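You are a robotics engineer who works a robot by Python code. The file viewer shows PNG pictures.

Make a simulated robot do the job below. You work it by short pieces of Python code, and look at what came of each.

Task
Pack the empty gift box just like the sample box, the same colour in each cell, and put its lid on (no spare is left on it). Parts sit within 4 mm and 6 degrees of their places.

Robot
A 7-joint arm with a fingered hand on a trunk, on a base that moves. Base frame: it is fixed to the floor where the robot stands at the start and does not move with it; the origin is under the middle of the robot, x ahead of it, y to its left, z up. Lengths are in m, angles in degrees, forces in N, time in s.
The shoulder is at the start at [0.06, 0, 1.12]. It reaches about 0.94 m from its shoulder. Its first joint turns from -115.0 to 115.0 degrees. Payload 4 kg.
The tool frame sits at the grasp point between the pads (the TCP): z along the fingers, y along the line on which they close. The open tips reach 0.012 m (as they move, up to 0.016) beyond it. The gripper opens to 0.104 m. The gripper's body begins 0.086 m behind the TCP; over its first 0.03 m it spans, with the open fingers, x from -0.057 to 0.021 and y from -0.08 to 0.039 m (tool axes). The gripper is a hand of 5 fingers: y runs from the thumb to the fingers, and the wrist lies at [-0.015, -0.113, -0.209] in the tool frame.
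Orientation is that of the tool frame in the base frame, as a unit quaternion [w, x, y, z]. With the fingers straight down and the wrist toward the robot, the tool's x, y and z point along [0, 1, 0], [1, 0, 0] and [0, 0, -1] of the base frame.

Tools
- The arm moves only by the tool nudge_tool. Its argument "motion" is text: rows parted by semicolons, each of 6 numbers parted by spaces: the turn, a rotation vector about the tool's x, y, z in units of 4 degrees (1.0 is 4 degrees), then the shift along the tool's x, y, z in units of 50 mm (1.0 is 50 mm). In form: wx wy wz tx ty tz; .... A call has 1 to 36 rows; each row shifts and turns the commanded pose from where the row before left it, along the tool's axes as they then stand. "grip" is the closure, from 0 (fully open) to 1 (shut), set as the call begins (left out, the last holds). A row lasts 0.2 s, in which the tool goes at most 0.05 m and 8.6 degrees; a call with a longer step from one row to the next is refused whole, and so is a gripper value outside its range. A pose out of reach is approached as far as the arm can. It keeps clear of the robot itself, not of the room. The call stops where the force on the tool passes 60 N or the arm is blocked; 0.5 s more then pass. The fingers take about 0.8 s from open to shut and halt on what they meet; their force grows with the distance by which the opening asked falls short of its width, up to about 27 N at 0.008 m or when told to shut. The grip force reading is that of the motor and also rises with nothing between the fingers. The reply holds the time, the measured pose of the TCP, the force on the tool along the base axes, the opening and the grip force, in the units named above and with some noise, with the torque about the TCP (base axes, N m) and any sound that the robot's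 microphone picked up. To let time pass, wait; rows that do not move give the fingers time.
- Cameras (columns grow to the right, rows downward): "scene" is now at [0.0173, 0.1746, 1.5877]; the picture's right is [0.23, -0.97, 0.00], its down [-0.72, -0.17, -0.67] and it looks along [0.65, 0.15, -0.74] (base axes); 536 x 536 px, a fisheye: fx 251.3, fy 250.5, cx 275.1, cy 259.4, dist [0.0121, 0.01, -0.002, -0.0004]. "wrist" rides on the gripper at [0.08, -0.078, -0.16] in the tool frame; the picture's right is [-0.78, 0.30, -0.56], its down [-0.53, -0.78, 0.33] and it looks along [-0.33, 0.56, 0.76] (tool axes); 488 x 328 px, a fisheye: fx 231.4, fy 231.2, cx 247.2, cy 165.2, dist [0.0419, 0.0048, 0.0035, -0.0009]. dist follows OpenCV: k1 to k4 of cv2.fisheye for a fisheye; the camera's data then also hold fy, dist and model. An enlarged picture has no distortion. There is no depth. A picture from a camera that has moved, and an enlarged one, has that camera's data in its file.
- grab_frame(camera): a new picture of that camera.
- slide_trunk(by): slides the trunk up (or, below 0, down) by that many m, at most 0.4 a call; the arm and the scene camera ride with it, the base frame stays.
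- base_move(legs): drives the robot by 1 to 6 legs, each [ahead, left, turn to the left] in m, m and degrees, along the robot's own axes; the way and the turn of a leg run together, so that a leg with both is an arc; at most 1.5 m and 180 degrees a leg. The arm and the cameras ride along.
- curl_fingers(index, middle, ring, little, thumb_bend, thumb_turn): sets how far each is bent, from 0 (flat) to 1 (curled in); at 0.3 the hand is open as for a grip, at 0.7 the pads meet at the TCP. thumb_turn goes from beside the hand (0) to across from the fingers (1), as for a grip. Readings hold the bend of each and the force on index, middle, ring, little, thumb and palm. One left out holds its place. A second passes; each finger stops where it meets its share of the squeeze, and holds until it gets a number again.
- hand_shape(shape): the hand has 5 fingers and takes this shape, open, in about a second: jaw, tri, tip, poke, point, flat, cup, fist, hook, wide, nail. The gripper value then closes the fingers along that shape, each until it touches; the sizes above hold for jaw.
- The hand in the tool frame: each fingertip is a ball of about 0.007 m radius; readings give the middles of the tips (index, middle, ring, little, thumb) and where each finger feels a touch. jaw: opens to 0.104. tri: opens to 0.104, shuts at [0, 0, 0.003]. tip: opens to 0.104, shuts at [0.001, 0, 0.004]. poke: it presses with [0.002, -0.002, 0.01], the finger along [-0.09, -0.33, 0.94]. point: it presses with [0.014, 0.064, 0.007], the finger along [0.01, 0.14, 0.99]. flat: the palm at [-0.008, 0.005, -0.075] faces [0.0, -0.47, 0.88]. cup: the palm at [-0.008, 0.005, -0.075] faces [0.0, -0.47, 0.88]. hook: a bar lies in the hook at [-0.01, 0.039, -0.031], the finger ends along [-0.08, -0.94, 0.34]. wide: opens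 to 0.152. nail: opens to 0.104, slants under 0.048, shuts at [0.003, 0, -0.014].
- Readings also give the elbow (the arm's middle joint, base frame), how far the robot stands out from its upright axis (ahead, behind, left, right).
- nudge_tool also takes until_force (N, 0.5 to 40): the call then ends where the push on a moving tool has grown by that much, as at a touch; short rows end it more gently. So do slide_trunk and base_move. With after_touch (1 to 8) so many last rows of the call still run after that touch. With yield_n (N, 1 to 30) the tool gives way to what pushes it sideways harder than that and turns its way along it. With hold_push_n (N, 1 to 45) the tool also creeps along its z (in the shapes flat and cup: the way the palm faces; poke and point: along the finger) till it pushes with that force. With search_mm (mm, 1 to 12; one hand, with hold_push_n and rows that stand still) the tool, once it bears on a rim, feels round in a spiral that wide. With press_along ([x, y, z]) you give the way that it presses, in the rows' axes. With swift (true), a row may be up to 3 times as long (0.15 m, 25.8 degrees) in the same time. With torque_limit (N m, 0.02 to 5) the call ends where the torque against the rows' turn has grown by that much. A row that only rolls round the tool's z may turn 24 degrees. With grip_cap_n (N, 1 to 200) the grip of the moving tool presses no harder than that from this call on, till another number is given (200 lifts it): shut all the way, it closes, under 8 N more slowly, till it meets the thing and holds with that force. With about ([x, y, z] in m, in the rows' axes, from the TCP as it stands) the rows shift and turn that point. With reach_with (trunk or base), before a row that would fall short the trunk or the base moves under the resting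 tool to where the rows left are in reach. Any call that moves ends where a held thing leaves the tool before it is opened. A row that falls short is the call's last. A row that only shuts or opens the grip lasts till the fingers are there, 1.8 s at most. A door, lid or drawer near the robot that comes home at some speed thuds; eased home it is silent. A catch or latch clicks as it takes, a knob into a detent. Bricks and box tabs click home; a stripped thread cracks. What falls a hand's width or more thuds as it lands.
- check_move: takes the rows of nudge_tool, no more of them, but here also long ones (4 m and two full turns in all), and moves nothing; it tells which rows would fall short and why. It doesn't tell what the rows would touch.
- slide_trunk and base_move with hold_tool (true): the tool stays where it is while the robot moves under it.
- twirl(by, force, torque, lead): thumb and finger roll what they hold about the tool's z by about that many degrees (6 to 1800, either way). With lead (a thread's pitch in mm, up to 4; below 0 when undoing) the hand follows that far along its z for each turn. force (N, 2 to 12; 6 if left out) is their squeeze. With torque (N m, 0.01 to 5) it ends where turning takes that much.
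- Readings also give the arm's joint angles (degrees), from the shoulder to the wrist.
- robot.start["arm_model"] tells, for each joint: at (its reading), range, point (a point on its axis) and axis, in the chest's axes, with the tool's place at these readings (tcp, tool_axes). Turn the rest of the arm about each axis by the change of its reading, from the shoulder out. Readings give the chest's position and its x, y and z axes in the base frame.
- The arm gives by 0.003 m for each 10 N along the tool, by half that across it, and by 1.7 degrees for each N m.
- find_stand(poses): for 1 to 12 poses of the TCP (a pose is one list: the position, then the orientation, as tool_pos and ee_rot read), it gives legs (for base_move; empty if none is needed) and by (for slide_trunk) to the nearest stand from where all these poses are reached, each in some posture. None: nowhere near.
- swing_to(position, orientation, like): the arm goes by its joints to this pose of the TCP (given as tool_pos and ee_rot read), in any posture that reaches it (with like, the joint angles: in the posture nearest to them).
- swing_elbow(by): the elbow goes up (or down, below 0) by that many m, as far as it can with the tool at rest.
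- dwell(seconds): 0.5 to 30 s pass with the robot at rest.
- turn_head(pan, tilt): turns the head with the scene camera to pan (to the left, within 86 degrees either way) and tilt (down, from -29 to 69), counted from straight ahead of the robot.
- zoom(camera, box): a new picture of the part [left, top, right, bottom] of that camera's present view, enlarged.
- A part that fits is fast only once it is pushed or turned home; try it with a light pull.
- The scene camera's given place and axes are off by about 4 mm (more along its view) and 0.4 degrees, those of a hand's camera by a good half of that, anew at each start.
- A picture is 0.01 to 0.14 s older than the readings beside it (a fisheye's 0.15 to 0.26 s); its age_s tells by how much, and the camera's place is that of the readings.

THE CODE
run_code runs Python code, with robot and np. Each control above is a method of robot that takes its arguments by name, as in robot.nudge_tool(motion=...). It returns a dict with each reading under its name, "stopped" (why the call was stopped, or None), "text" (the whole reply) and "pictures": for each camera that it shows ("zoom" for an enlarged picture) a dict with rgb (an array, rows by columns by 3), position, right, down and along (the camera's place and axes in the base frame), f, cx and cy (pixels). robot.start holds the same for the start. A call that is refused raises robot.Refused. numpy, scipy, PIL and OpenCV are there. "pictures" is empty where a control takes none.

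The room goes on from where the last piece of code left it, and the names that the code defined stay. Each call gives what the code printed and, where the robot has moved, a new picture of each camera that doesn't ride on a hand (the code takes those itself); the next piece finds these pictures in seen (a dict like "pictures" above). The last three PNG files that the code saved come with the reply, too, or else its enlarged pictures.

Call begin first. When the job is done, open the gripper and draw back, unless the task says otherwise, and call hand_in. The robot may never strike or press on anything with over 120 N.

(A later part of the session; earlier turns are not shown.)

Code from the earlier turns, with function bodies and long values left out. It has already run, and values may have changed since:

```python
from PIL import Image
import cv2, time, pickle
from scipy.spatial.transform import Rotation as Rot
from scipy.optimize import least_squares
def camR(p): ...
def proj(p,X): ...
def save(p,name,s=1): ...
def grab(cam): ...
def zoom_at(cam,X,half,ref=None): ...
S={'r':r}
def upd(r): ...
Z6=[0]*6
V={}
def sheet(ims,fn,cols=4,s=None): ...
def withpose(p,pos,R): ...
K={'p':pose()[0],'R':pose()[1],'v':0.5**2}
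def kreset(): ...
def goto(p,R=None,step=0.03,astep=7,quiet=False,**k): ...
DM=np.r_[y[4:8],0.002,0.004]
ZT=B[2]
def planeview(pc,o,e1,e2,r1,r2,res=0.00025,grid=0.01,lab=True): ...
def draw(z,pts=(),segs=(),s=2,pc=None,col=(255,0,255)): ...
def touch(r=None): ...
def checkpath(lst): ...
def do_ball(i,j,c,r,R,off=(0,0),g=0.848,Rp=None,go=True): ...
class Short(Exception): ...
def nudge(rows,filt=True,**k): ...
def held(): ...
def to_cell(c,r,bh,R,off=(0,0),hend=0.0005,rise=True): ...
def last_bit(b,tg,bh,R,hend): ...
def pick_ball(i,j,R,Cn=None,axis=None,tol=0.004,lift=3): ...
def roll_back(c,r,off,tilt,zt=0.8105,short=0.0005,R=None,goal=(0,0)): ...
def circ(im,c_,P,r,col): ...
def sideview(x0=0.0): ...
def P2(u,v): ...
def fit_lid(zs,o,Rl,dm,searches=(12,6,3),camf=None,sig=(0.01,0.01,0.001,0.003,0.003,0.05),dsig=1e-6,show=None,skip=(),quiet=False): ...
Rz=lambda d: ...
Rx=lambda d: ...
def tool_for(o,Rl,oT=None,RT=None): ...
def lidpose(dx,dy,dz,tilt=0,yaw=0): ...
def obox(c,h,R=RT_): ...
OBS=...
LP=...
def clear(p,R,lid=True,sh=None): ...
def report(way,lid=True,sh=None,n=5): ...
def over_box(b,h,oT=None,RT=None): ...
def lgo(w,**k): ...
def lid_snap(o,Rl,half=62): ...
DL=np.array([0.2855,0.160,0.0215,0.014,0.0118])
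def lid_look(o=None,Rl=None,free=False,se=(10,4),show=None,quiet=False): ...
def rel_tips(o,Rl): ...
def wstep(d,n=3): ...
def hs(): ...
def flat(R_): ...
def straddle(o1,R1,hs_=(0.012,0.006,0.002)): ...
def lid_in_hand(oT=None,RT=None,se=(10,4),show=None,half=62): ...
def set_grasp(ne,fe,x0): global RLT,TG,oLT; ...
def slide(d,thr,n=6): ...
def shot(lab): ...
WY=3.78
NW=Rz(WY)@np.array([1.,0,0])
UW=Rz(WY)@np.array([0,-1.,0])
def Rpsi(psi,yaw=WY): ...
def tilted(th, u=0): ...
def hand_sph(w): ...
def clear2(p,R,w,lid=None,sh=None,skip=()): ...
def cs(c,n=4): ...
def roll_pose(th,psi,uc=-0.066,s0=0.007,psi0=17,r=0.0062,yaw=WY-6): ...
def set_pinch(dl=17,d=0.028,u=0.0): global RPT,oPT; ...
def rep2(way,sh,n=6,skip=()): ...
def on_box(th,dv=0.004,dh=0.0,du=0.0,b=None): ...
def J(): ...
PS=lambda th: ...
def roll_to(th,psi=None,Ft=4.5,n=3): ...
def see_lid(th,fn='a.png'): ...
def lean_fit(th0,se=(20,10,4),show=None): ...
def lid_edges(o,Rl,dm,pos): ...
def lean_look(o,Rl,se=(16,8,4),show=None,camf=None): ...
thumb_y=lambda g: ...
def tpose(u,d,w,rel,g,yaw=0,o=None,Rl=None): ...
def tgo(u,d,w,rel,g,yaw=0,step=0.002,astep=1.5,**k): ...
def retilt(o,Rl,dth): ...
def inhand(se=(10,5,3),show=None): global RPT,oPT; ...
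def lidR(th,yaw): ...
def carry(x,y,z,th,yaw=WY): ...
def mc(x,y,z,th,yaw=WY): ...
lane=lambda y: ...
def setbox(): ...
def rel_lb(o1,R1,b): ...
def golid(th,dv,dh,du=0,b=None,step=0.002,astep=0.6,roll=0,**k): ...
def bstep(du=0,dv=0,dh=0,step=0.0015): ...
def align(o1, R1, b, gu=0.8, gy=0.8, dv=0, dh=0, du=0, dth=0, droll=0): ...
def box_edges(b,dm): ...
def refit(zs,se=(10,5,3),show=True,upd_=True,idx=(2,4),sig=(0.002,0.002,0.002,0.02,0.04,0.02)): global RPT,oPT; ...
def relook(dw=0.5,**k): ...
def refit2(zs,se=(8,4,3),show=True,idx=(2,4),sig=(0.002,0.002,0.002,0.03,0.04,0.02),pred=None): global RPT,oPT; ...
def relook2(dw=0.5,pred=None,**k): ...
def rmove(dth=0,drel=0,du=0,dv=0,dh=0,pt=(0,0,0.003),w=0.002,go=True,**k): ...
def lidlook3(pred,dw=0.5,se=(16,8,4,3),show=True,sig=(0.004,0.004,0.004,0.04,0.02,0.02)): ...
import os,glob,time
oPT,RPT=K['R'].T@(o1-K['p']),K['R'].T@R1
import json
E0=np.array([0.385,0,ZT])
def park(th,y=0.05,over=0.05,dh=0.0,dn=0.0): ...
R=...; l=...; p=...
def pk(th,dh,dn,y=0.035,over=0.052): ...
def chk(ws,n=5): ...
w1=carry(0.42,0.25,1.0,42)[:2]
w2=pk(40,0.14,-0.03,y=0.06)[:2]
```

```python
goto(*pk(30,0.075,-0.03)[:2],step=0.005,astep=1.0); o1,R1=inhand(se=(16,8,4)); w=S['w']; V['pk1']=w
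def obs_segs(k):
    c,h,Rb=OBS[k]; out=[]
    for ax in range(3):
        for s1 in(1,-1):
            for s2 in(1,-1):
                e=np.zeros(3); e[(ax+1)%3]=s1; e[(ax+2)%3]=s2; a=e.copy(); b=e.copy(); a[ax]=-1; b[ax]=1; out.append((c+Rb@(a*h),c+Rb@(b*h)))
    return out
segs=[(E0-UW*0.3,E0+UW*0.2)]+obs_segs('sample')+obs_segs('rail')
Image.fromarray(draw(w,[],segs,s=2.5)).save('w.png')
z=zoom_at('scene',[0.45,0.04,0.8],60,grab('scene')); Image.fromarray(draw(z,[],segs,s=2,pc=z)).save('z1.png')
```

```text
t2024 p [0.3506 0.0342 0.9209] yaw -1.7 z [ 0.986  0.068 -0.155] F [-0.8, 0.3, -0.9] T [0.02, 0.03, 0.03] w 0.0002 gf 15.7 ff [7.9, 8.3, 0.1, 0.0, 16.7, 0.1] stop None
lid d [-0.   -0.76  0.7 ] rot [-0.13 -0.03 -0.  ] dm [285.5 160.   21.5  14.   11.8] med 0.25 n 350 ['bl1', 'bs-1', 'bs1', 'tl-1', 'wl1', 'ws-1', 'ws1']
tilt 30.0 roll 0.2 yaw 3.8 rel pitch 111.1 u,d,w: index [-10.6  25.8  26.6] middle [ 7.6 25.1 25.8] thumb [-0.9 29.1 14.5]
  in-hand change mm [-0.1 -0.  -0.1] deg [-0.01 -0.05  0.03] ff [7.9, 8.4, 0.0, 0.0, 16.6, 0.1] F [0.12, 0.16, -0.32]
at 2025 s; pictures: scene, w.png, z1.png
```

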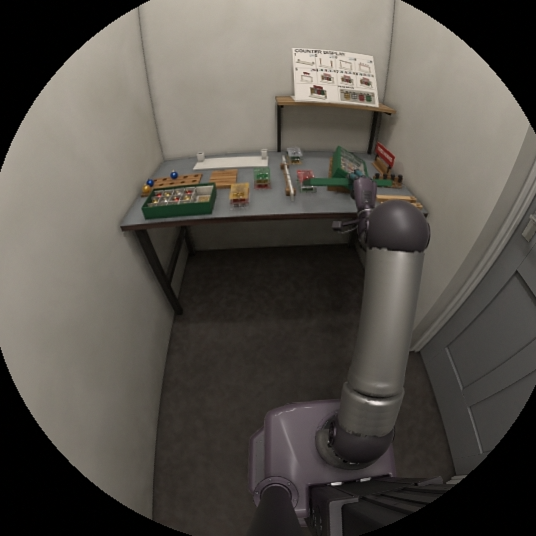

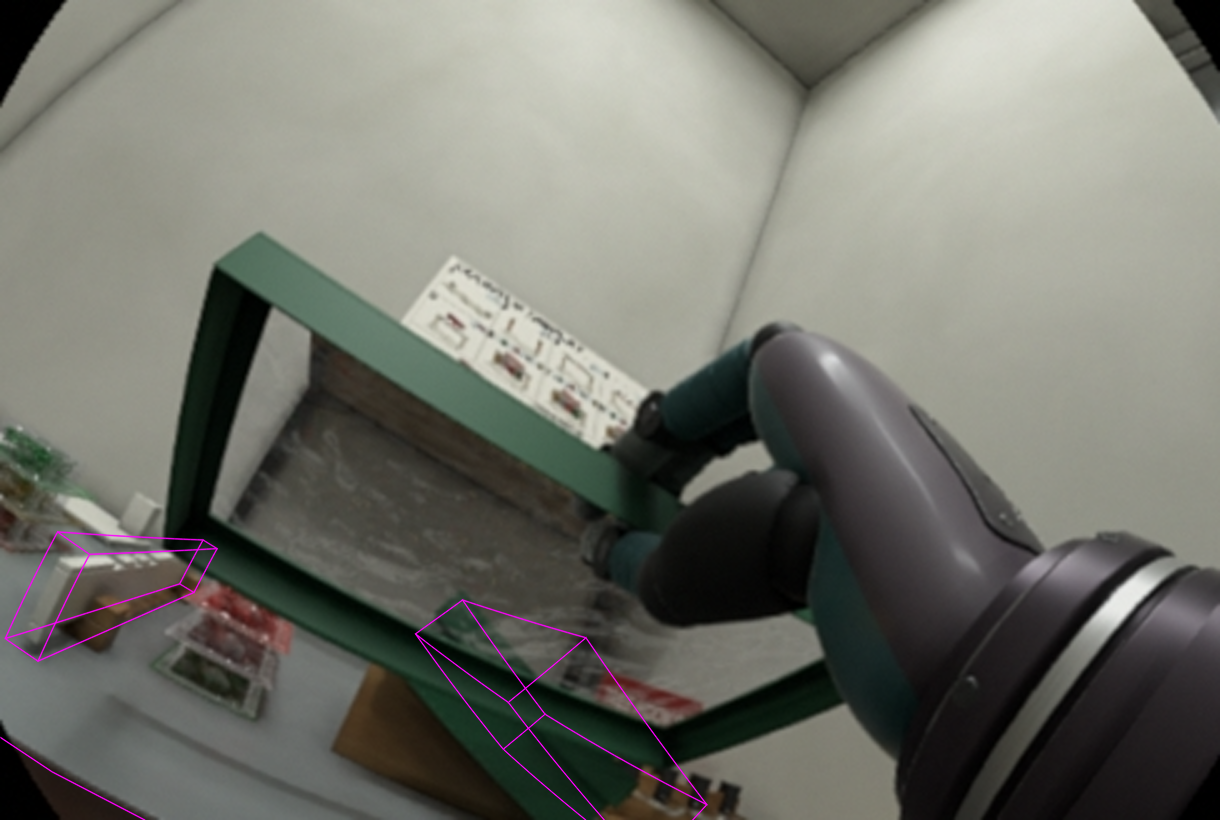

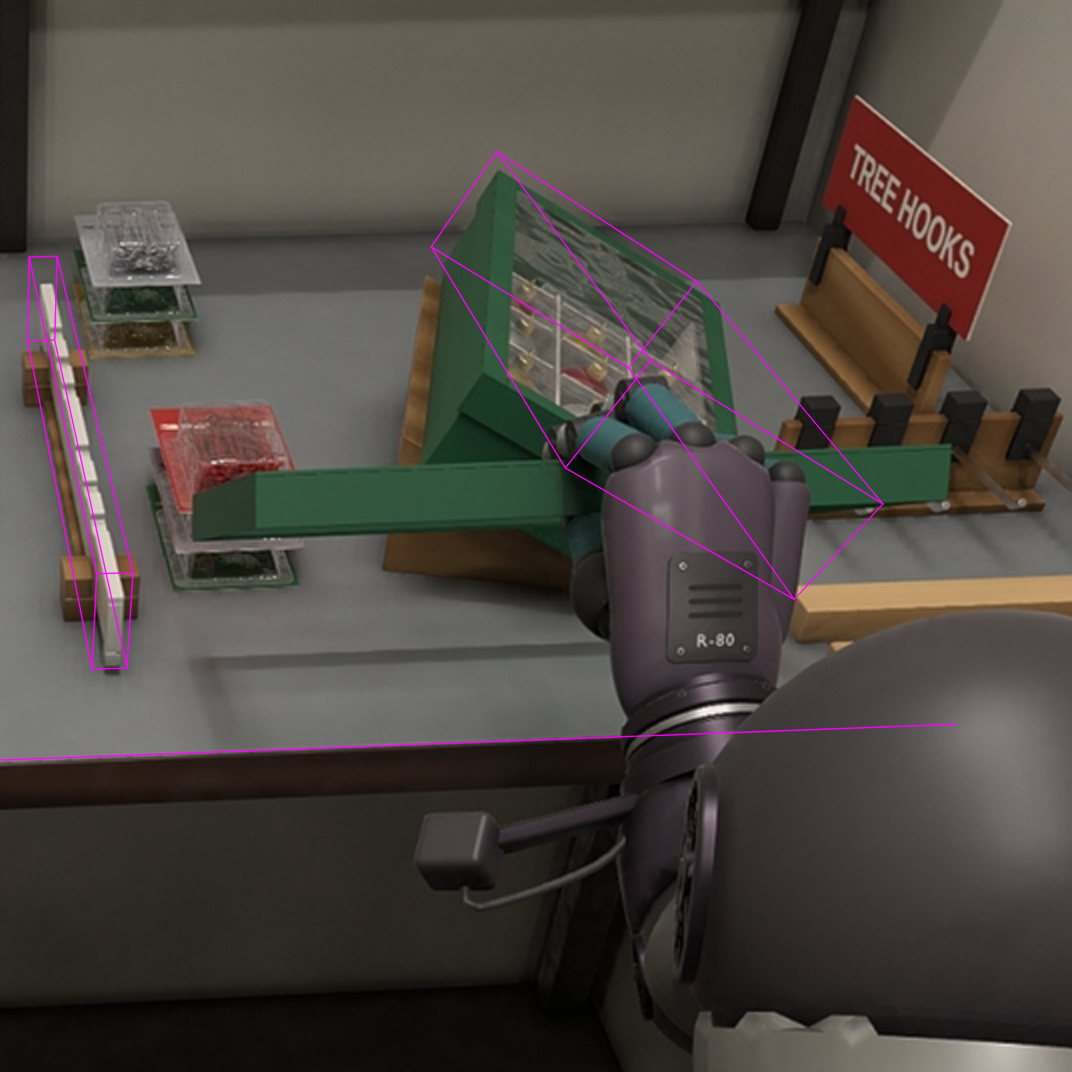

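```python
def loadpic(f):
    d=json.load(open(f.replace('.png','.json'))); pc={k:(np.array(v) if isinstance(v,list) else v) for k,v in d.items()}; pc['rgb']=np.array(Image.open(f).convert('RGB')); return pc
fs=sorted([f for f in glob.glob('pics/*_scene.png')],key=lambda f:int(os.path.basename(f).split('_')[0]))
cand=[f for f in fs if 3560<int(os.path.basename(f).split('_')[0])<3590]; print(cand)
cand+=[f for f in fs if 3785<int(os.path.basename(f).split('_')[0])<3800][-1:]; print(cand)
P3=[loadpic(f) for f in cand]; ims=[]; OFF=[]
for pc in P3:
    u,v=np.round(proj(pc,np.array([0.65,-0.05,0.82]))[0]).astype(int); OFF.append((u-50,v-50))
    im=cv2.resize(pc['rgb'][v-50:v+50,u-50:u+50],None,fx=6,fy=6,interpolation=cv2.INTER_CUBIC); ims.append(im)
sheet(ims,'z1.png',cols=len(ims)); print(OFF)
```

```text
['pics/3575_scene.png', 'pics/3584_scene.png']
['pics/3575_scene.png', 'pics/3584_scene.png', 'pics/3799_scene.png']
[(np.int64(265), np.int64(260)), (np.int64(274), np.int64(230)), (np.int64(327), np.int64(175))]
at 2025 s; pictures: z1.png
```

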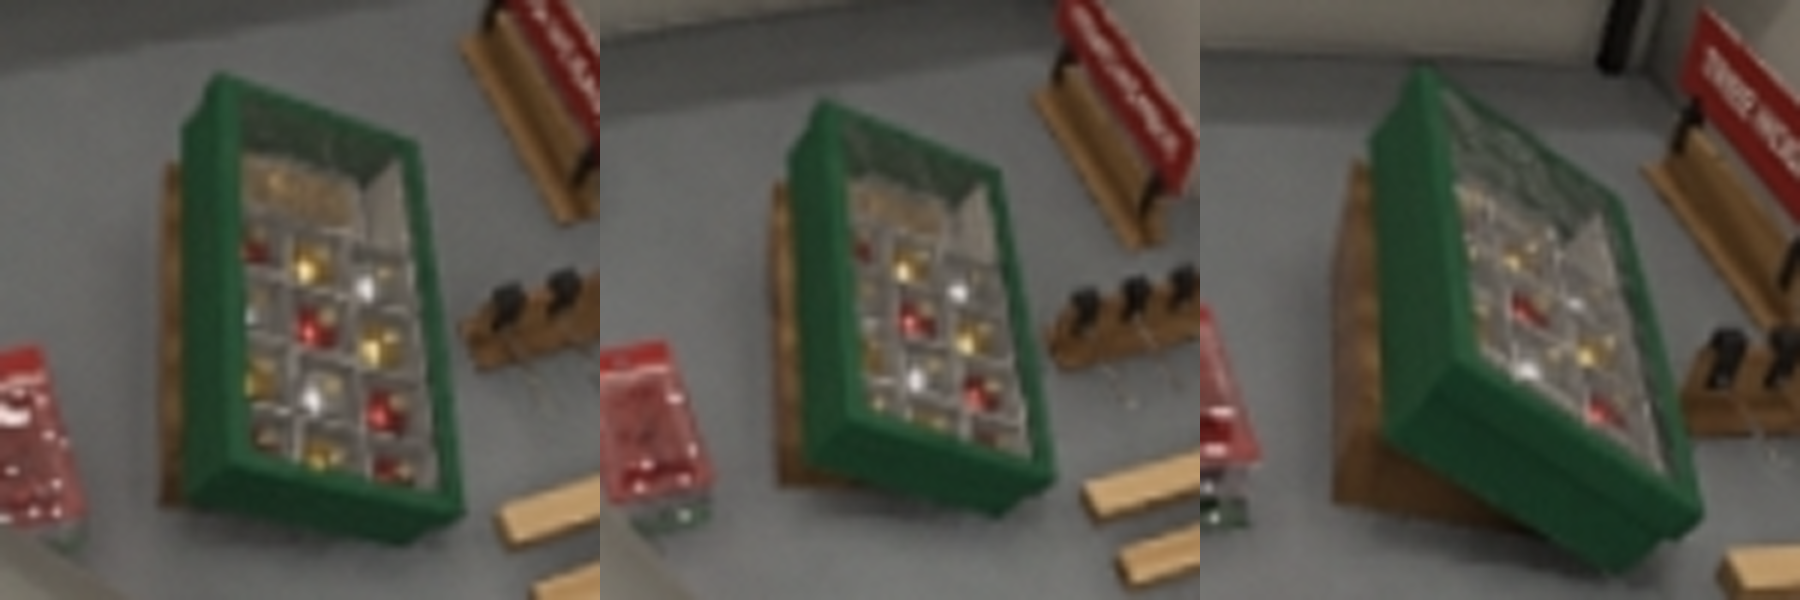

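```python
picks=[{'A':(222,73),'B':(414,143),'C':(464,515),'D':(228,456),'E':(408,546),'F':(184,497)},
{'A':(824,99),'B':(1000,171),'C':(1056,481),'D':(852,417),'E':(998,520),'F':(803,464)},
{'A':(1424,66),'B':(1618,197),'C':(1702,515),'D':(1460,355),'E':(1612,574),'F':(1384,438)}]
Hs=0.0586
M={'A':(DL[0]/2,DL[1]/2,Hs),'B':(DL[0]/2,-DL[1]/2,Hs),'C':(-DL[0]/2,-DL[1]/2,Hs),'D':(-DL[0]/2,DL[1]/2,Hs),'E':(-DM[0]/2,-DM[1]/2,0),'F':(-DM[0]/2,DM[1]/2,0)}
def sres(x):
    Rs=Rz(x[3])@Rx(x[4]); e=[]
    for i,(pc,pk_) in enumerate(zip(P3,picks)):
        for k,(u,v) in pk_.items():
            uv=np.array([(u-600*i+0.5)/6-0.5+OFF[i][0],(v+0.5)/6-0.5+OFF[i][1]]); e+=list(proj(pc,x[:3]+Rs@np.array(M[k]))[0]-uv)
    return np.array(e)
s=least_squares(sres,[0.65,-0.05,0.8,-10,29]); xs=s.x; print(xs.round(4),np.abs(s.fun).max().round(2))
Rs=Rz(xs[3])@Rx(xs[4]); print({k:(xs[:3]+Rs@np.array(v)).round(3) for k,v in M.items()})
OBS['sample']=(xs[:3]+Rs@[0,0,Hs/2],np.array([DL[0]/2,DL[1]/2,Hs/2]),Rs)
OBS['stand']=(np.array([0.665,-0.02,0.785]),np.array([0.12,0.06,0.025]),Rz(xs[3]))
for y in(0.035,0.045,0.055):
  for over in(0.052,0.058):
    for th,dh in((23,0.002),(0,0.0)):
        l=park(th,y,over,dh); C=l[0]+LP@l[1].T; out={}
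        for k,(c,h,Rb) in OBS.items():
            if k=='table': continue
            q=np.abs((C-c)@Rb)-h; out[k]=(np.linalg.norm(np.maximum(q,0),axis=1)+np.minimum(q.max(1),0)).min()
        print(y,over,th,cs(out,3))
```

```text
[  0.6459  -0.0411   0.8012 -12.4303  25.358 ] 0.95
{'A': array([ 0.795, -0.026,  0.888]), 'B': array([ 0.764, -0.167,  0.82 ]), 'C': array([ 0.486, -0.106,  0.82 ]), 'D': array([0.517, 0.036, 0.888]), 'E': array([ 0.494, -0.079,  0.768]), 'F': array([0.524, 0.057, 0.834])}
0.035 0.052 23 [('sample', -12), ('block', 18), ('rail', 26)]
0.035 0.052 0 [('sample', -6), ('block', 26), ('rail', 26)]
0.035 0.058 23 [('sample', -9), ('block', 23), ('rail', 26)]
0.035 0.058 0 [('sample', 0), ('rail', 26), ('block', 31)]
0.045 0.052 23 [('sample', -11), ('block', 14), ('rail', 16)]
0.045 0.052 0 [('sample', -6), ('rail', 16), ('block', 23)]
0.045 0.058 23 [('sample', -9), ('rail', 16), ('block', 20)]
0.045 0.058 0 [('sample', -1), ('rail', 16), ('block', 29)]
0.055 0.052 23 [('sample', -11), ('rail', 6), ('block', 14)]
0.055 0.052 0 [('sample', -6), ('rail', 6), ('block', 23)]
0.055 0.058 23 [('sample', -9), ('rail', 6), ('block', 20)]
0.055 0.058 0 [('sample', -1), ('rail', 6), ('block', 29)]
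at 2025 s; pictures: none, as the robot has not moved
```

```python
OBS['red']=(np.array([0.60,0.145,0.795]),np.array([0.07,0.042,0.036]),OBS['rail'][2])
def park(th,y=0.05,over=0.05,dh=0.0,dn=0.0,yaw=WY):
    Rf=lidR(0,yaw); C=E0-UW*y+NW*(DL[1]/2-over); Pb=C+Rf[:,1]*(DL[1]/2+dn)+[0,0,dh]; Rl=lidR(th,yaw); return Pb-Rl@np.array([0,DL[1]/2,0]),Rl
def lclear(l):
    C=l[0]+LP@l[1].T; out={}
    for k,(c,h,Rb) in OBS.items():
        if k=='table': continue
        q=np.abs((C-c)@Rb)-h; out[k]=(np.linalg.norm(np.maximum(q,0),axis=1)+np.minimum(q.max(1),0)).min()
    return out
res=[]
for y in np.arange(0.02,0.08,0.005):
    for yaw in np.arange(-14,2,1.0):
        o=lclear(park(23,y,0.053,0.002,0,yaw)); res.append((min(o.values()),y,yaw,cs(o,4)))
res.sort(key=lambda t:-t[0]); print(*res[:5],sep='\n')
```

```text
(np.float64(0.011191257188105597), np.float64(0.05), np.float64(-8.0), [('sample', 11), ('red', 11), ('block', 14), ('rail', 18)])
(np.float64(0.010078156470978851), np.float64(0.05500000000000001), np.float64(-8.0), [('block', 10), ('sample', 11), ('red', 12), ('rail', 13)])
(np.float64(0.009795436169198063), np.float64(0.045000000000000005), np.float64(-8.0), [('sample', 9), ('red', 11), ('block', 19), ('rail', 22)])
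(np.float64(0.00941348412888001), np.float64(0.05500000000000001), np.float64(-9.0), [('red', 9), ('block', 10), ('rail', 13), ('sample', 14)])
(np.float64(0.00918725645426241), np.float64(0.04000000000000001), np.float64(-8.0), [('sample', 9), ('red', 11), ('block', 24), ('rail', 27)])
at 2025 s; pictures: none, as the robot has not moved
```

```python
PY,PO,PYAW=0.05,0.056,-8
def pk(th,dh,dn):
    l=park(th,PY,PO,dh,dn,PYAW); p,R=tool_for(*l,oPT,RPT); return p,R,l
ws=[pk(30,0.07,-0.03)[:2],pk(23,0.014,-0.022)[:2]]; chk(ws+[pk(22,0.008,0)[:2]])
goto(*ws[0],step=0.004,astep=1.2); goto(*ws[1],step=0.004,astep=1.0); o1,R1=inhand(se=(16,8,4)); w=S['w']; J()
segs=[(E0-UW*0.3,E0+UW*0.2)]+obs_segs('sample')+obs_segs('rail')+obs_segs('red')
Image.fromarray(draw(w,[],segs,s=2.5)).save('w.png')
z=zoom_at('scene',[0.45,0.04,0.8],60,grab('scene')); Image.fromarray(draw(z,[],segs,s=2,pc=z)).save('z1.png')
print('far corners',[(o1+R1@np.array([s*DL[0]/2,DL[1]/2,0])-[0,0,ZT]).round(4) for s in(-1,1)])
```

```text
[0.349 0.061 0.916] [('sample', 26), ('rail', 28), ('red', 46), ('block', 47)]
[0.347 0.062 0.846] [('table', 14), ('block', 18), ('rail', 18), ('sample', 35)]
[0.368 0.059 0.838] [('table', 8), ('sample', 13), ('red', 14), ('block', 14)]
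3 every row is in reach
fingertips at the last pose, as now bent (base frame): [[0.373, 0.068, 0.844], [0.369, 0.05, 0.843], [0.299, 0.044, 0.834], [0.293, 0.032, 0.832], [0.37, 0.058, 0.831]]
t2027 p [0.348  0.0619 0.9145] yaw -14.4 z [ 0.978 -0.134 -0.158] F [0.5, -0.3, 0.4] T [0.03, 0.0, 0.01] w 0.0002 gf 15.9 ff [7.8, 8.4, 0.0, 0.0, 16.7, 0.0] stop None
t2031 p [0.3467 0.0596 0.8464] yaw -41.6 z [ 0.99  -0.138 -0.037] F [0.4, -0.3, 0.4] T [-0.01, -0.04, 0.0] w 0.0002 gf 15.8 ff [7.8, 8.3, 0.0, 0.0, 16.7, 0.0] stop None
lid d [ 0.49 -1.02 -0.03] rot [ 0.18 -0.    0.08] dm [285.5 160.   21.5  14.   11.8] med 0.26 n 370 ['bl1', 'bs-1', 'bs1', 'tl-1', 'wl1', 'ws-1', 'ws1']
tilt 23.1 roll -0.3 yaw -8.0 rel pitch 111.1 u,d,w: index [-10.6  25.9  26.8] middle [ 7.6 25.2 26. ] thumb [-1.  29.2 14.7]
  in-hand change mm [-0.1 -0.1 -0.1] deg [ 0.04 -0.06  0.04] ff [7.8, 8.3, 0.0, 0.0, 16.7, 0.0] F [0.0, -0.08, -0.27]
   j [0.8, 53.9, -7.8, 89.9, 6.6, -88.2, 4.6] el [-0.0717, 0.1277, 1.0213] chest [-0.4132, 0.1317, 0.8147]
far corners [array([0.4832, 0.1835, 0.0145]), array([ 0.4437, -0.0993,  0.0132])]
at 2032 s; pictures: scene, w.png, z1.png
```

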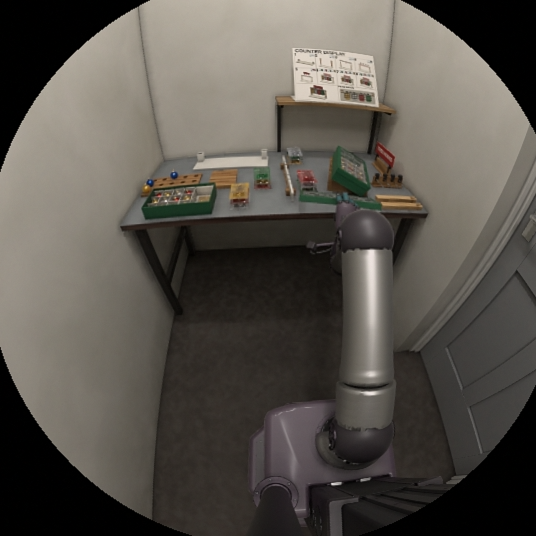

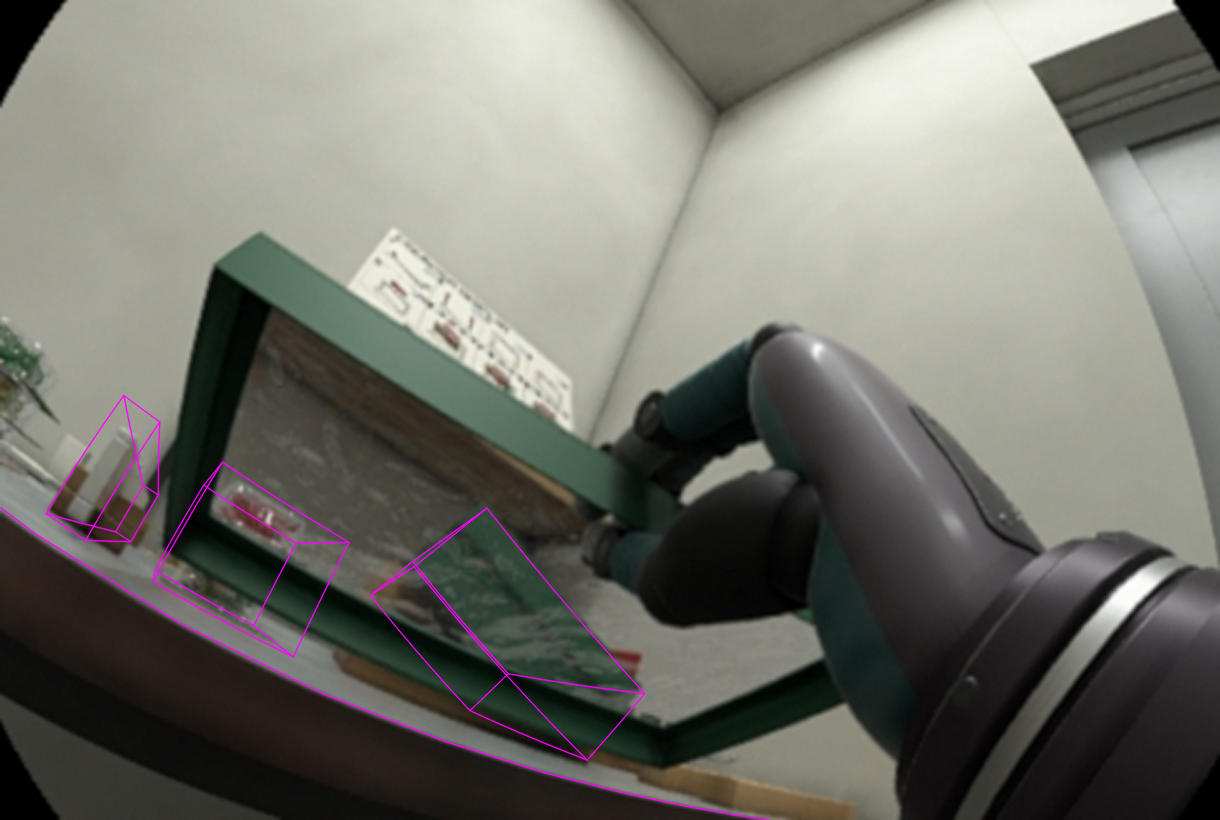

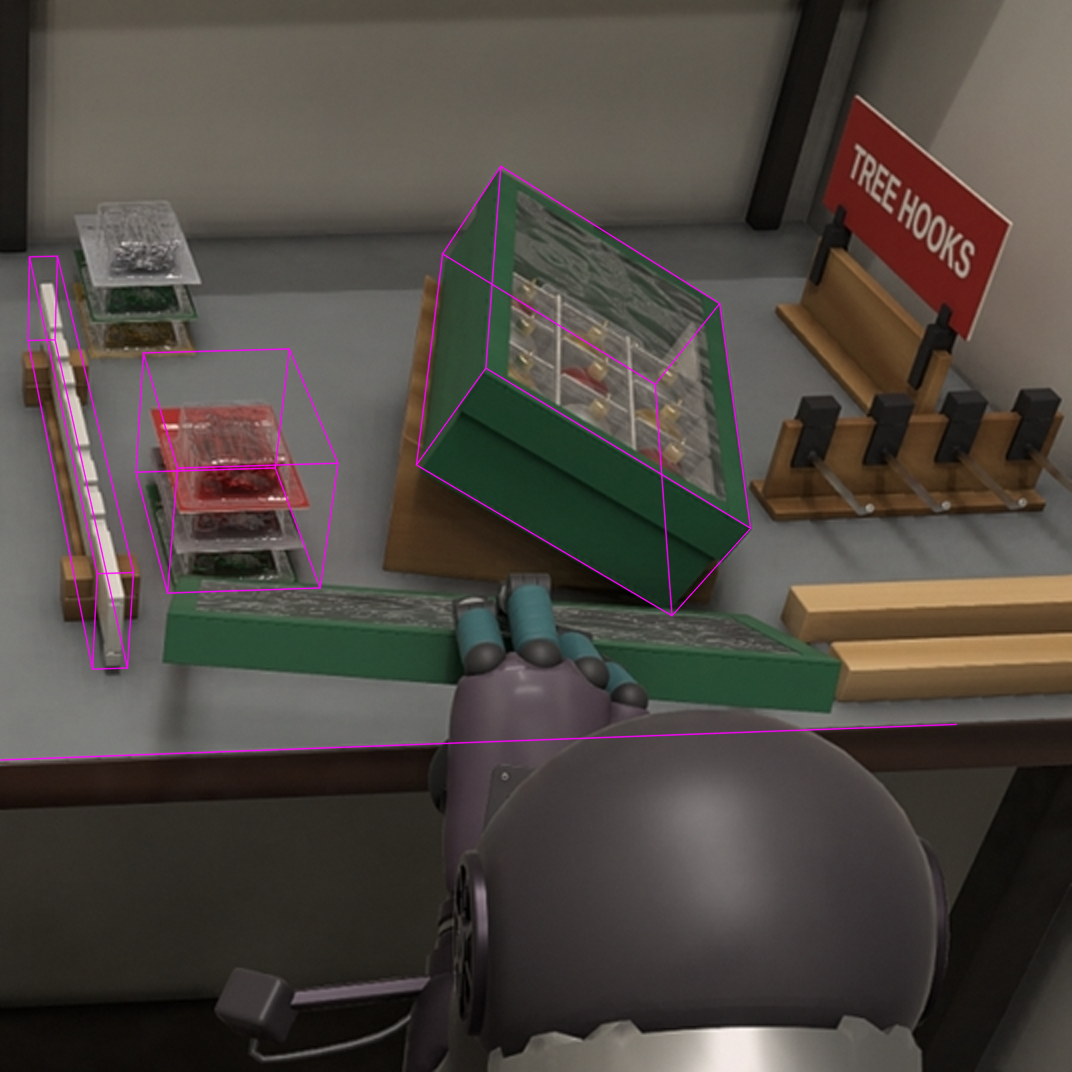

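```python
r=upd(robot.slide_trunk(by=-0.25,hold_tool=True)); print(r['stopped']); J(); kreset(); o1,R1=inhand(se=(16,8,4))
ws=[pk(12,0.012,-0.012)[:2],pk(4,0.008,0)[:2]]; chk(ws+[pk(0,0.0,0)[:2]])
for w_ in ws:
    goto(*w_,step=0.003,astep=1.0); o1,R1=inhand(se=(16,8,4)); J()
    print('corners',[(o1+R1@np.array([s*DL[0]/2,t*DL[1]/2,0])-[0,0,ZT]).round(4) for t in(1,-1) for s in(-1,1)])
w=S['w']; Image.fromarray(draw(w,[],segs,s=2.5)).save('w.png')
z=zoom_at('scene',[0.45,0.04,0.8],60,grab('scene')); save(z,'z1.png',2)
```

```text
None
   j [-0.6, 28.7, -9.7, 83.6, 4.3, -56.9, 2.6] el [-0.1856, 0.1298, 0.8715] chest [-0.4147, 0.1304, 0.5642]
lid d [1.12 0.64 0.06] rot [-0.   -0.08  0.02] dm [285.5 160.   21.5  14.   11.8] med 0.24 n 387 ['bl1', 'bs-1', 'bs1', 'tl-1', 'wl1', 'ws-1', 'ws1']
tilt 23.1 roll -0.3 yaw -7.9 rel pitch 111.1 u,d,w: index [-10.6  25.9  26.7] middle [ 7.6 25.1 26. ] thumb [-1.  29.2 14.6]
  in-hand change mm [-0.  0.  0.] deg [-0.01 -0.03 -0.01] ff [7.7, 8.3, 0.1, 0.0, 16.7, 0.1] F [-0.28, -0.35, -0.54]
[0.346 0.062 0.821] [('table', 12), ('block', 15), ('rail', 18), ('sample', 29)]
[0.352 0.061 0.798] [('table', 8), ('block', 14), ('rail', 18), ('sample', 20)]
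[0.351 0.061 0.781] [('table', 0), ('block', 15), ('rail', 18), ('sample', 21)]
3 every row is in reach
fingertips at the last pose, as now bent (base frame): [[0.352, 0.07, 0.788], [0.349, 0.053, 0.787], [0.287, 0.045, 0.753], [0.282, 0.034, 0.749], [0.354, 0.06, 0.776]]
t2040 p [0.3447 0.0625 0.8205] yaw 176.4 z [ 0.978 -0.136  0.158] F [0.9, 1.0, -0.4] T [-0.03, 0.04, -0.01] w 0.0002 gf 16.1 ff [7.9, 8.3, 0.0, 0.1, 16.7, 0.0] stop None
lid d [-1.46  0.49  0.15] rot [-0.35  0.06 -0.14] dm [285.5 160.   21.5  14.   11.8] med 0.16 n 275 ['bl1', 'bs-1', 'bs1', 'tl-1', 'wl1', 'ws-1', 'ws1']
tilt 12.0 roll 0.5 yaw -8.2 rel pitch 111.1 u,d,w: index [-10.6  25.9  26.7] middle [ 7.6 25.3 25.9] thumb [-0.9 29.3 14.6]
  in-hand change mm [-0.   0.1 -0.1] deg [-0.02  0.01 -0.1 ] ff [7.8, 8.3, 0.1, 0.0, 16.6, 0.0] F [-0.16, -0.32, -0.71]
   j [-0.2, 36.5, -9.7, 83.1, 5.0, -75.3, 3.0] el [-0.1452, 0.1319, 0.8491] chest [-0.4146, 0.1304, 0.5641]
corners [array([0.4914, 0.1835, 0.0109]), array([ 0.4508, -0.0991,  0.0133]), array([0.3366, 0.206 , 0.0442]), array([ 0.2959, -0.0765,  0.0466])]
t2043 p [0.3538 0.0604 0.7969] yaw 176.3 z [ 0.947 -0.133  0.293] F [0.9, -0.4, 0.3] T [-0.02, 0.0, 0.0] w 0.0002 gf 16.3 ff [7.8, 8.2, 0.0, 0.0, 16.8, 0.1] stop None
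lid d [ 2.85 -0.12  0.56] rot [ 0.36 -0.12 -0.19] dm [285.5 160.   21.5  14.   11.8] med 0.15 n 129 ['bs-1', 'tl-1', 'ws-1', 'ws1']
tilt 4.0 roll -0.4 yaw -8.3 rel pitch 111.2 u,d,w: index [-10.1  25.3  26.1] middle [ 8.1 24.7 25.4] thumb [-0.4 28.7 14. ]
  in-hand change mm [0.4 0.3 0.7] deg [-0.05  0.29 -0.16] ff [7.8, 8.1, 0.0, 0.0, 16.6, 0.0] F [-0.01, -0.27, -0.48]
   j [0.7, 45.1, -9.1, 77.0, 6.6, -85.8, 3.5] el [-0.1073, 0.1258, 0.8122] chest [-0.4145, 0.1303, 0.5641]
corners [array([0.5086, 0.1809, 0.0093]), array([ 0.4673, -0.1016,  0.0072]), array([0.3507, 0.2039, 0.0203]), array([ 0.3093, -0.0786,  0.0183])]
at 2043 s; pictures: scene, w.png, z1.png
```

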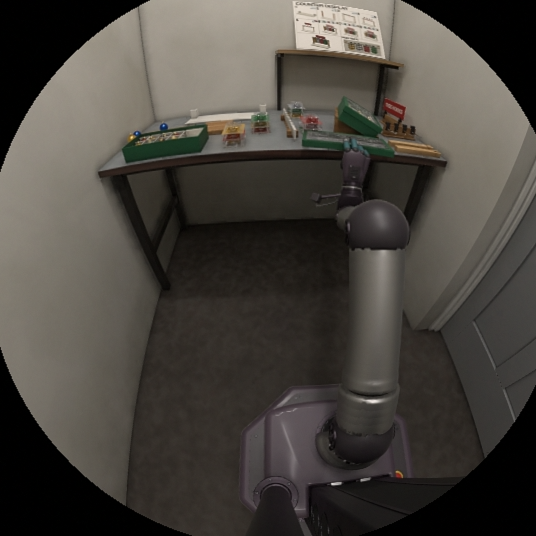

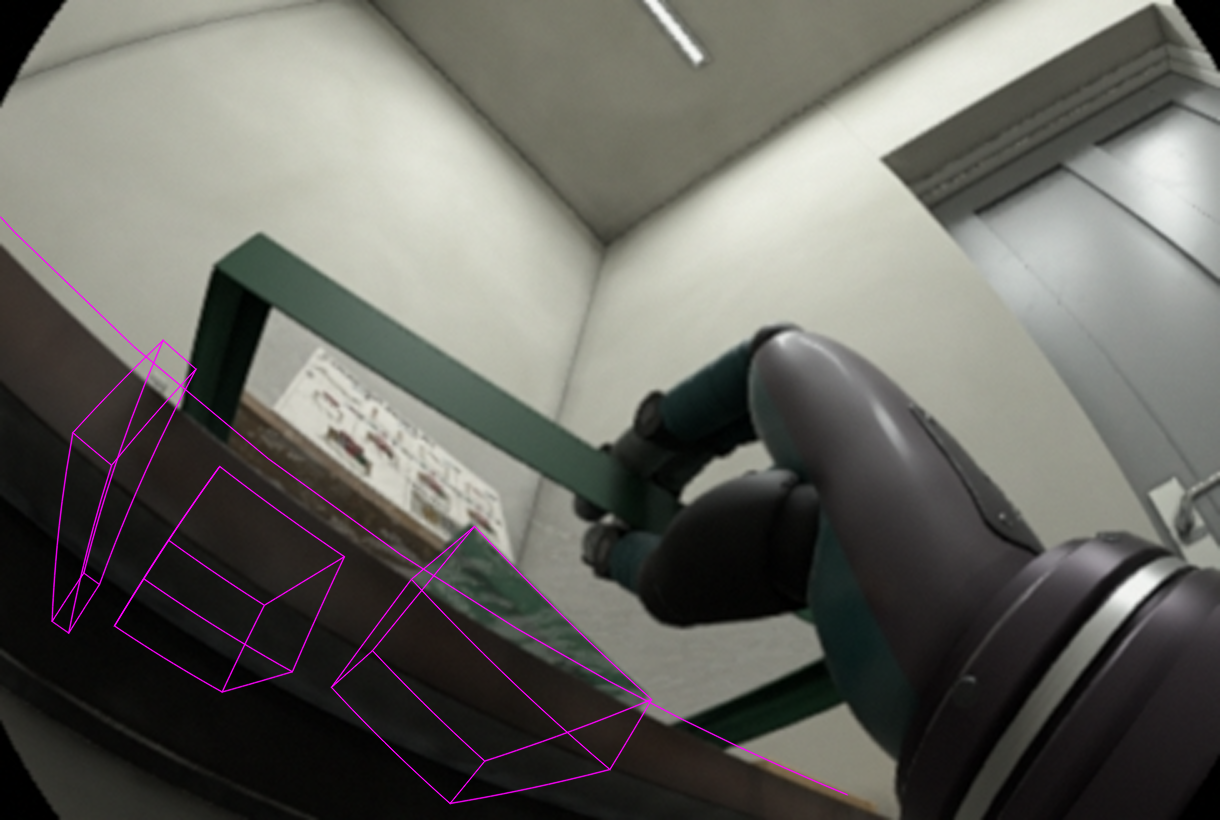

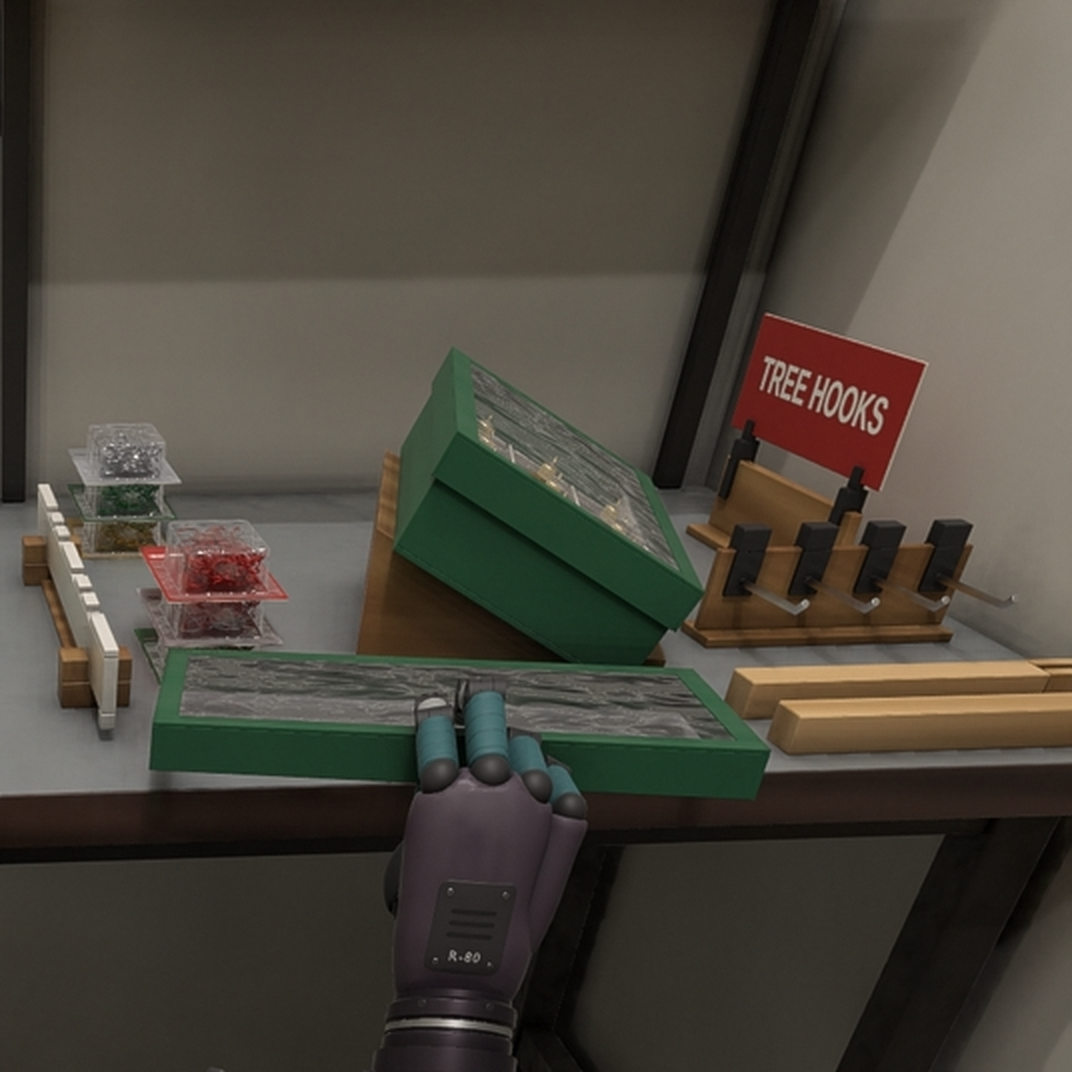

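```python
fw=sorted([f for f in glob.glob('pics/*_wrist.png')],key=lambda f:int(os.path.basename(f).split('_')[0]))[-6:]; print(fw)
ims=[]; PW=[]
for f in fw:
    pc=loadpic(f); print(pc['position']); PW.append(pc)
for pc in (PW[1],PW[2],PW[4],PW[5]):
    pc2=withpose(pc,np.array(pc['position']),camR(pc))
    ims.append(planeview(pc,E0,UW,np.array([0,0,1.]),(-0.26,0.16),(-0.05,0.04),res=0.0003,grid=0.01))
sheet(ims,'z1.png',cols=1)
```

```text
['pics/3831_wrist.png', 'pics/3841_wrist.png', 'pics/3854_wrist.png', 'pics/3865_wrist.png', 'pics/3874_wrist.png', 'pics/3882_wrist.png']
[0.1876 0.1297 0.9867]
[0.1771 0.1043 0.8721]
[0.1976 0.1648 0.7769]
[0.1988 0.1654 0.7769]
[0.2116 0.1641 0.7202]
[0.2369 0.16   0.6788]
at 2043 s; pictures: z1.png
```

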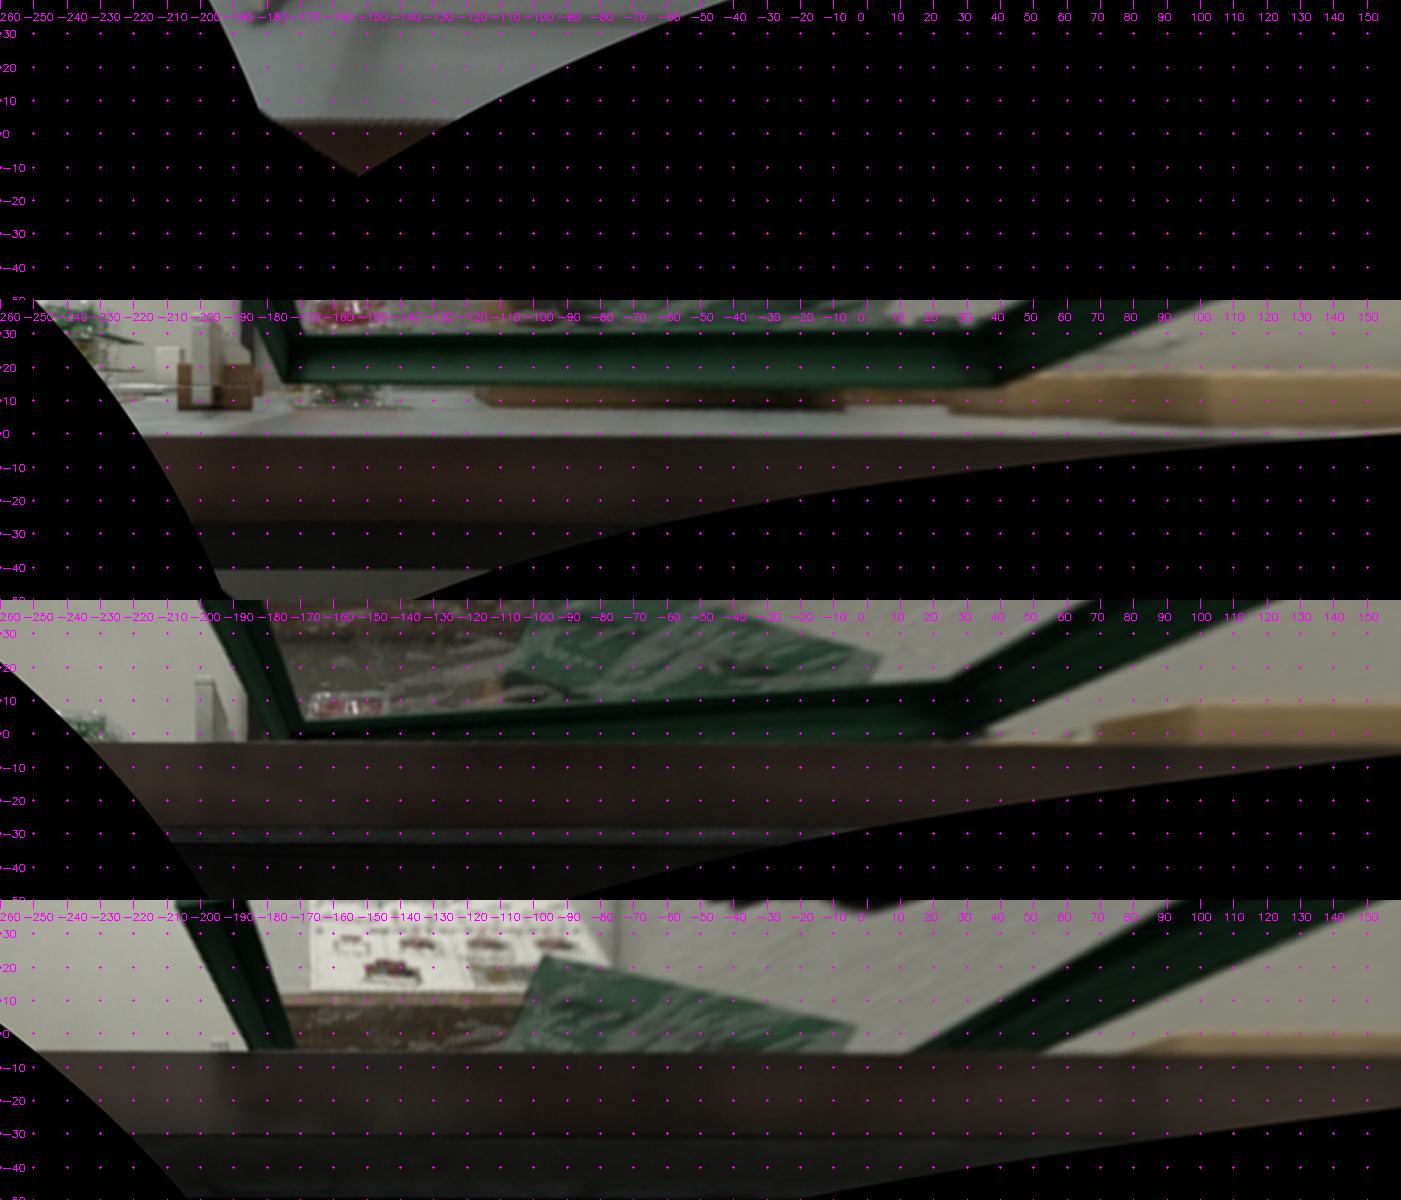

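```python
E0=E0+NW*0.0085
for k in('sample','stand','rail','block','red','gold','upr'): OBS[k]=(OBS[k][0]+NW*0.0055,)+OBS[k][1:]
OBS['table']=(E0+NW*0.335-UW*0.24-[0,0,0.0125],np.array([0.335,0.66,0.0125]),OBS['rail'][2])
PO=0.054; oPT,RPT=oPT-np.array([0.4,0.3,0.7])*1e-3,RPT
ws=[pk(1.5,0.004,0)[:2]]; chk(ws+[pk(0,0,0)[:2]])
goto(*ws[0],step=0.002,astep=0.8); nudge([Z6]*3); touch(); print(S['r']['torque'])
for dh in(0.002,0.0005,-0.0005):
    goto(*pk(0.3,dh,0)[:2],step=0.001,astep=0.5,quiet=True); nudge([Z6]*3); touch(); print(S['r']['torque'])
    if S['r']['mean force'][2]>0.3: break
z=zoom_at('scene',[0.45,0.04,0.8],60,grab('scene')); save(z,'z1.png',2); save(grab('wrist'),'w.png',2)
```

```text
[0.362 0.062 0.788] [('table', 4), ('block', 13), ('sample', 17), ('red', 17)]
[0.361 0.062 0.781] [('table', 0), ('block', 13), ('sample', 17), ('red', 17)]
2 every row is in reach
fingertips at the last pose, as now bent (base frame): [[0.361, 0.071, 0.788], [0.358, 0.053, 0.788], [0.296, 0.045, 0.753], [0.292, 0.033, 0.75], [0.364, 0.061, 0.777]]
t2045 p [0.3593 0.0622 0.7872] yaw 175.8 z [ 0.933 -0.124  0.337] F [-0.5, -0.5, -0.5] T [-0.01, -0.01, -0.02] w 0.0002 gf 16.0 ff [7.8, 8.1, 0.0, 0.0, 16.8, 0.1] stop None
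touch [[0.0082, 0.0022, 0.0018], [-0.0086, 0.0017, 0.0022], None, None, [-0.0014, -0.0013, 0.0035]] ff [7.7, 8.2, 0.0, 0.0, 16.7, 0.1] F [0.05, 0.02, -0.52] w 0.0002 p [0.3594, 0.0622, 0.7871]
[-0.01, 0.01, 0.01]
touch [[0.0081, 0.002, 0.0018], [-0.0089, 0.0023, 0.0021], None, None, [-0.0011, -0.0012, 0.0045]] ff [7.7, 8.1, 0.0, 0.1, 16.7, 0.0] F [-0.01, 0.01, -0.38] w 0.0002 p [0.3594, 0.0608, 0.7841]
[-0.03, 0.04, -0.04]
touch [[0.0087, 0.0012, 0.0022], [-0.0076, 0.0023, 0.0019], None, None, [0.0002, -0.0024, 0.0043]] ff [7.9, 8.6, 0.0, 0.1, 17.1, 0.0] F [0.2, -0.07, -0.13] w 0.0002 p [0.36, 0.0622, 0.783]
[-0.02, 0.01, -0.02]
touch [[0.0079, 0.0008, 0.0028], [-0.0074, 0.0017, 0.0003], None, None, [-0.0004, -0.0019, 0.0045]] ff [7.5, 9.2, 0.0, 0.0, 17.4, 0.1] F [-0.11, -0.09, -0.19] w 0.0002 p [0.3603, 0.0624, 0.7802]
[0.0, -0.04, -0.01]
at 2051 s; pictures: scene, z1.png, w.png
```

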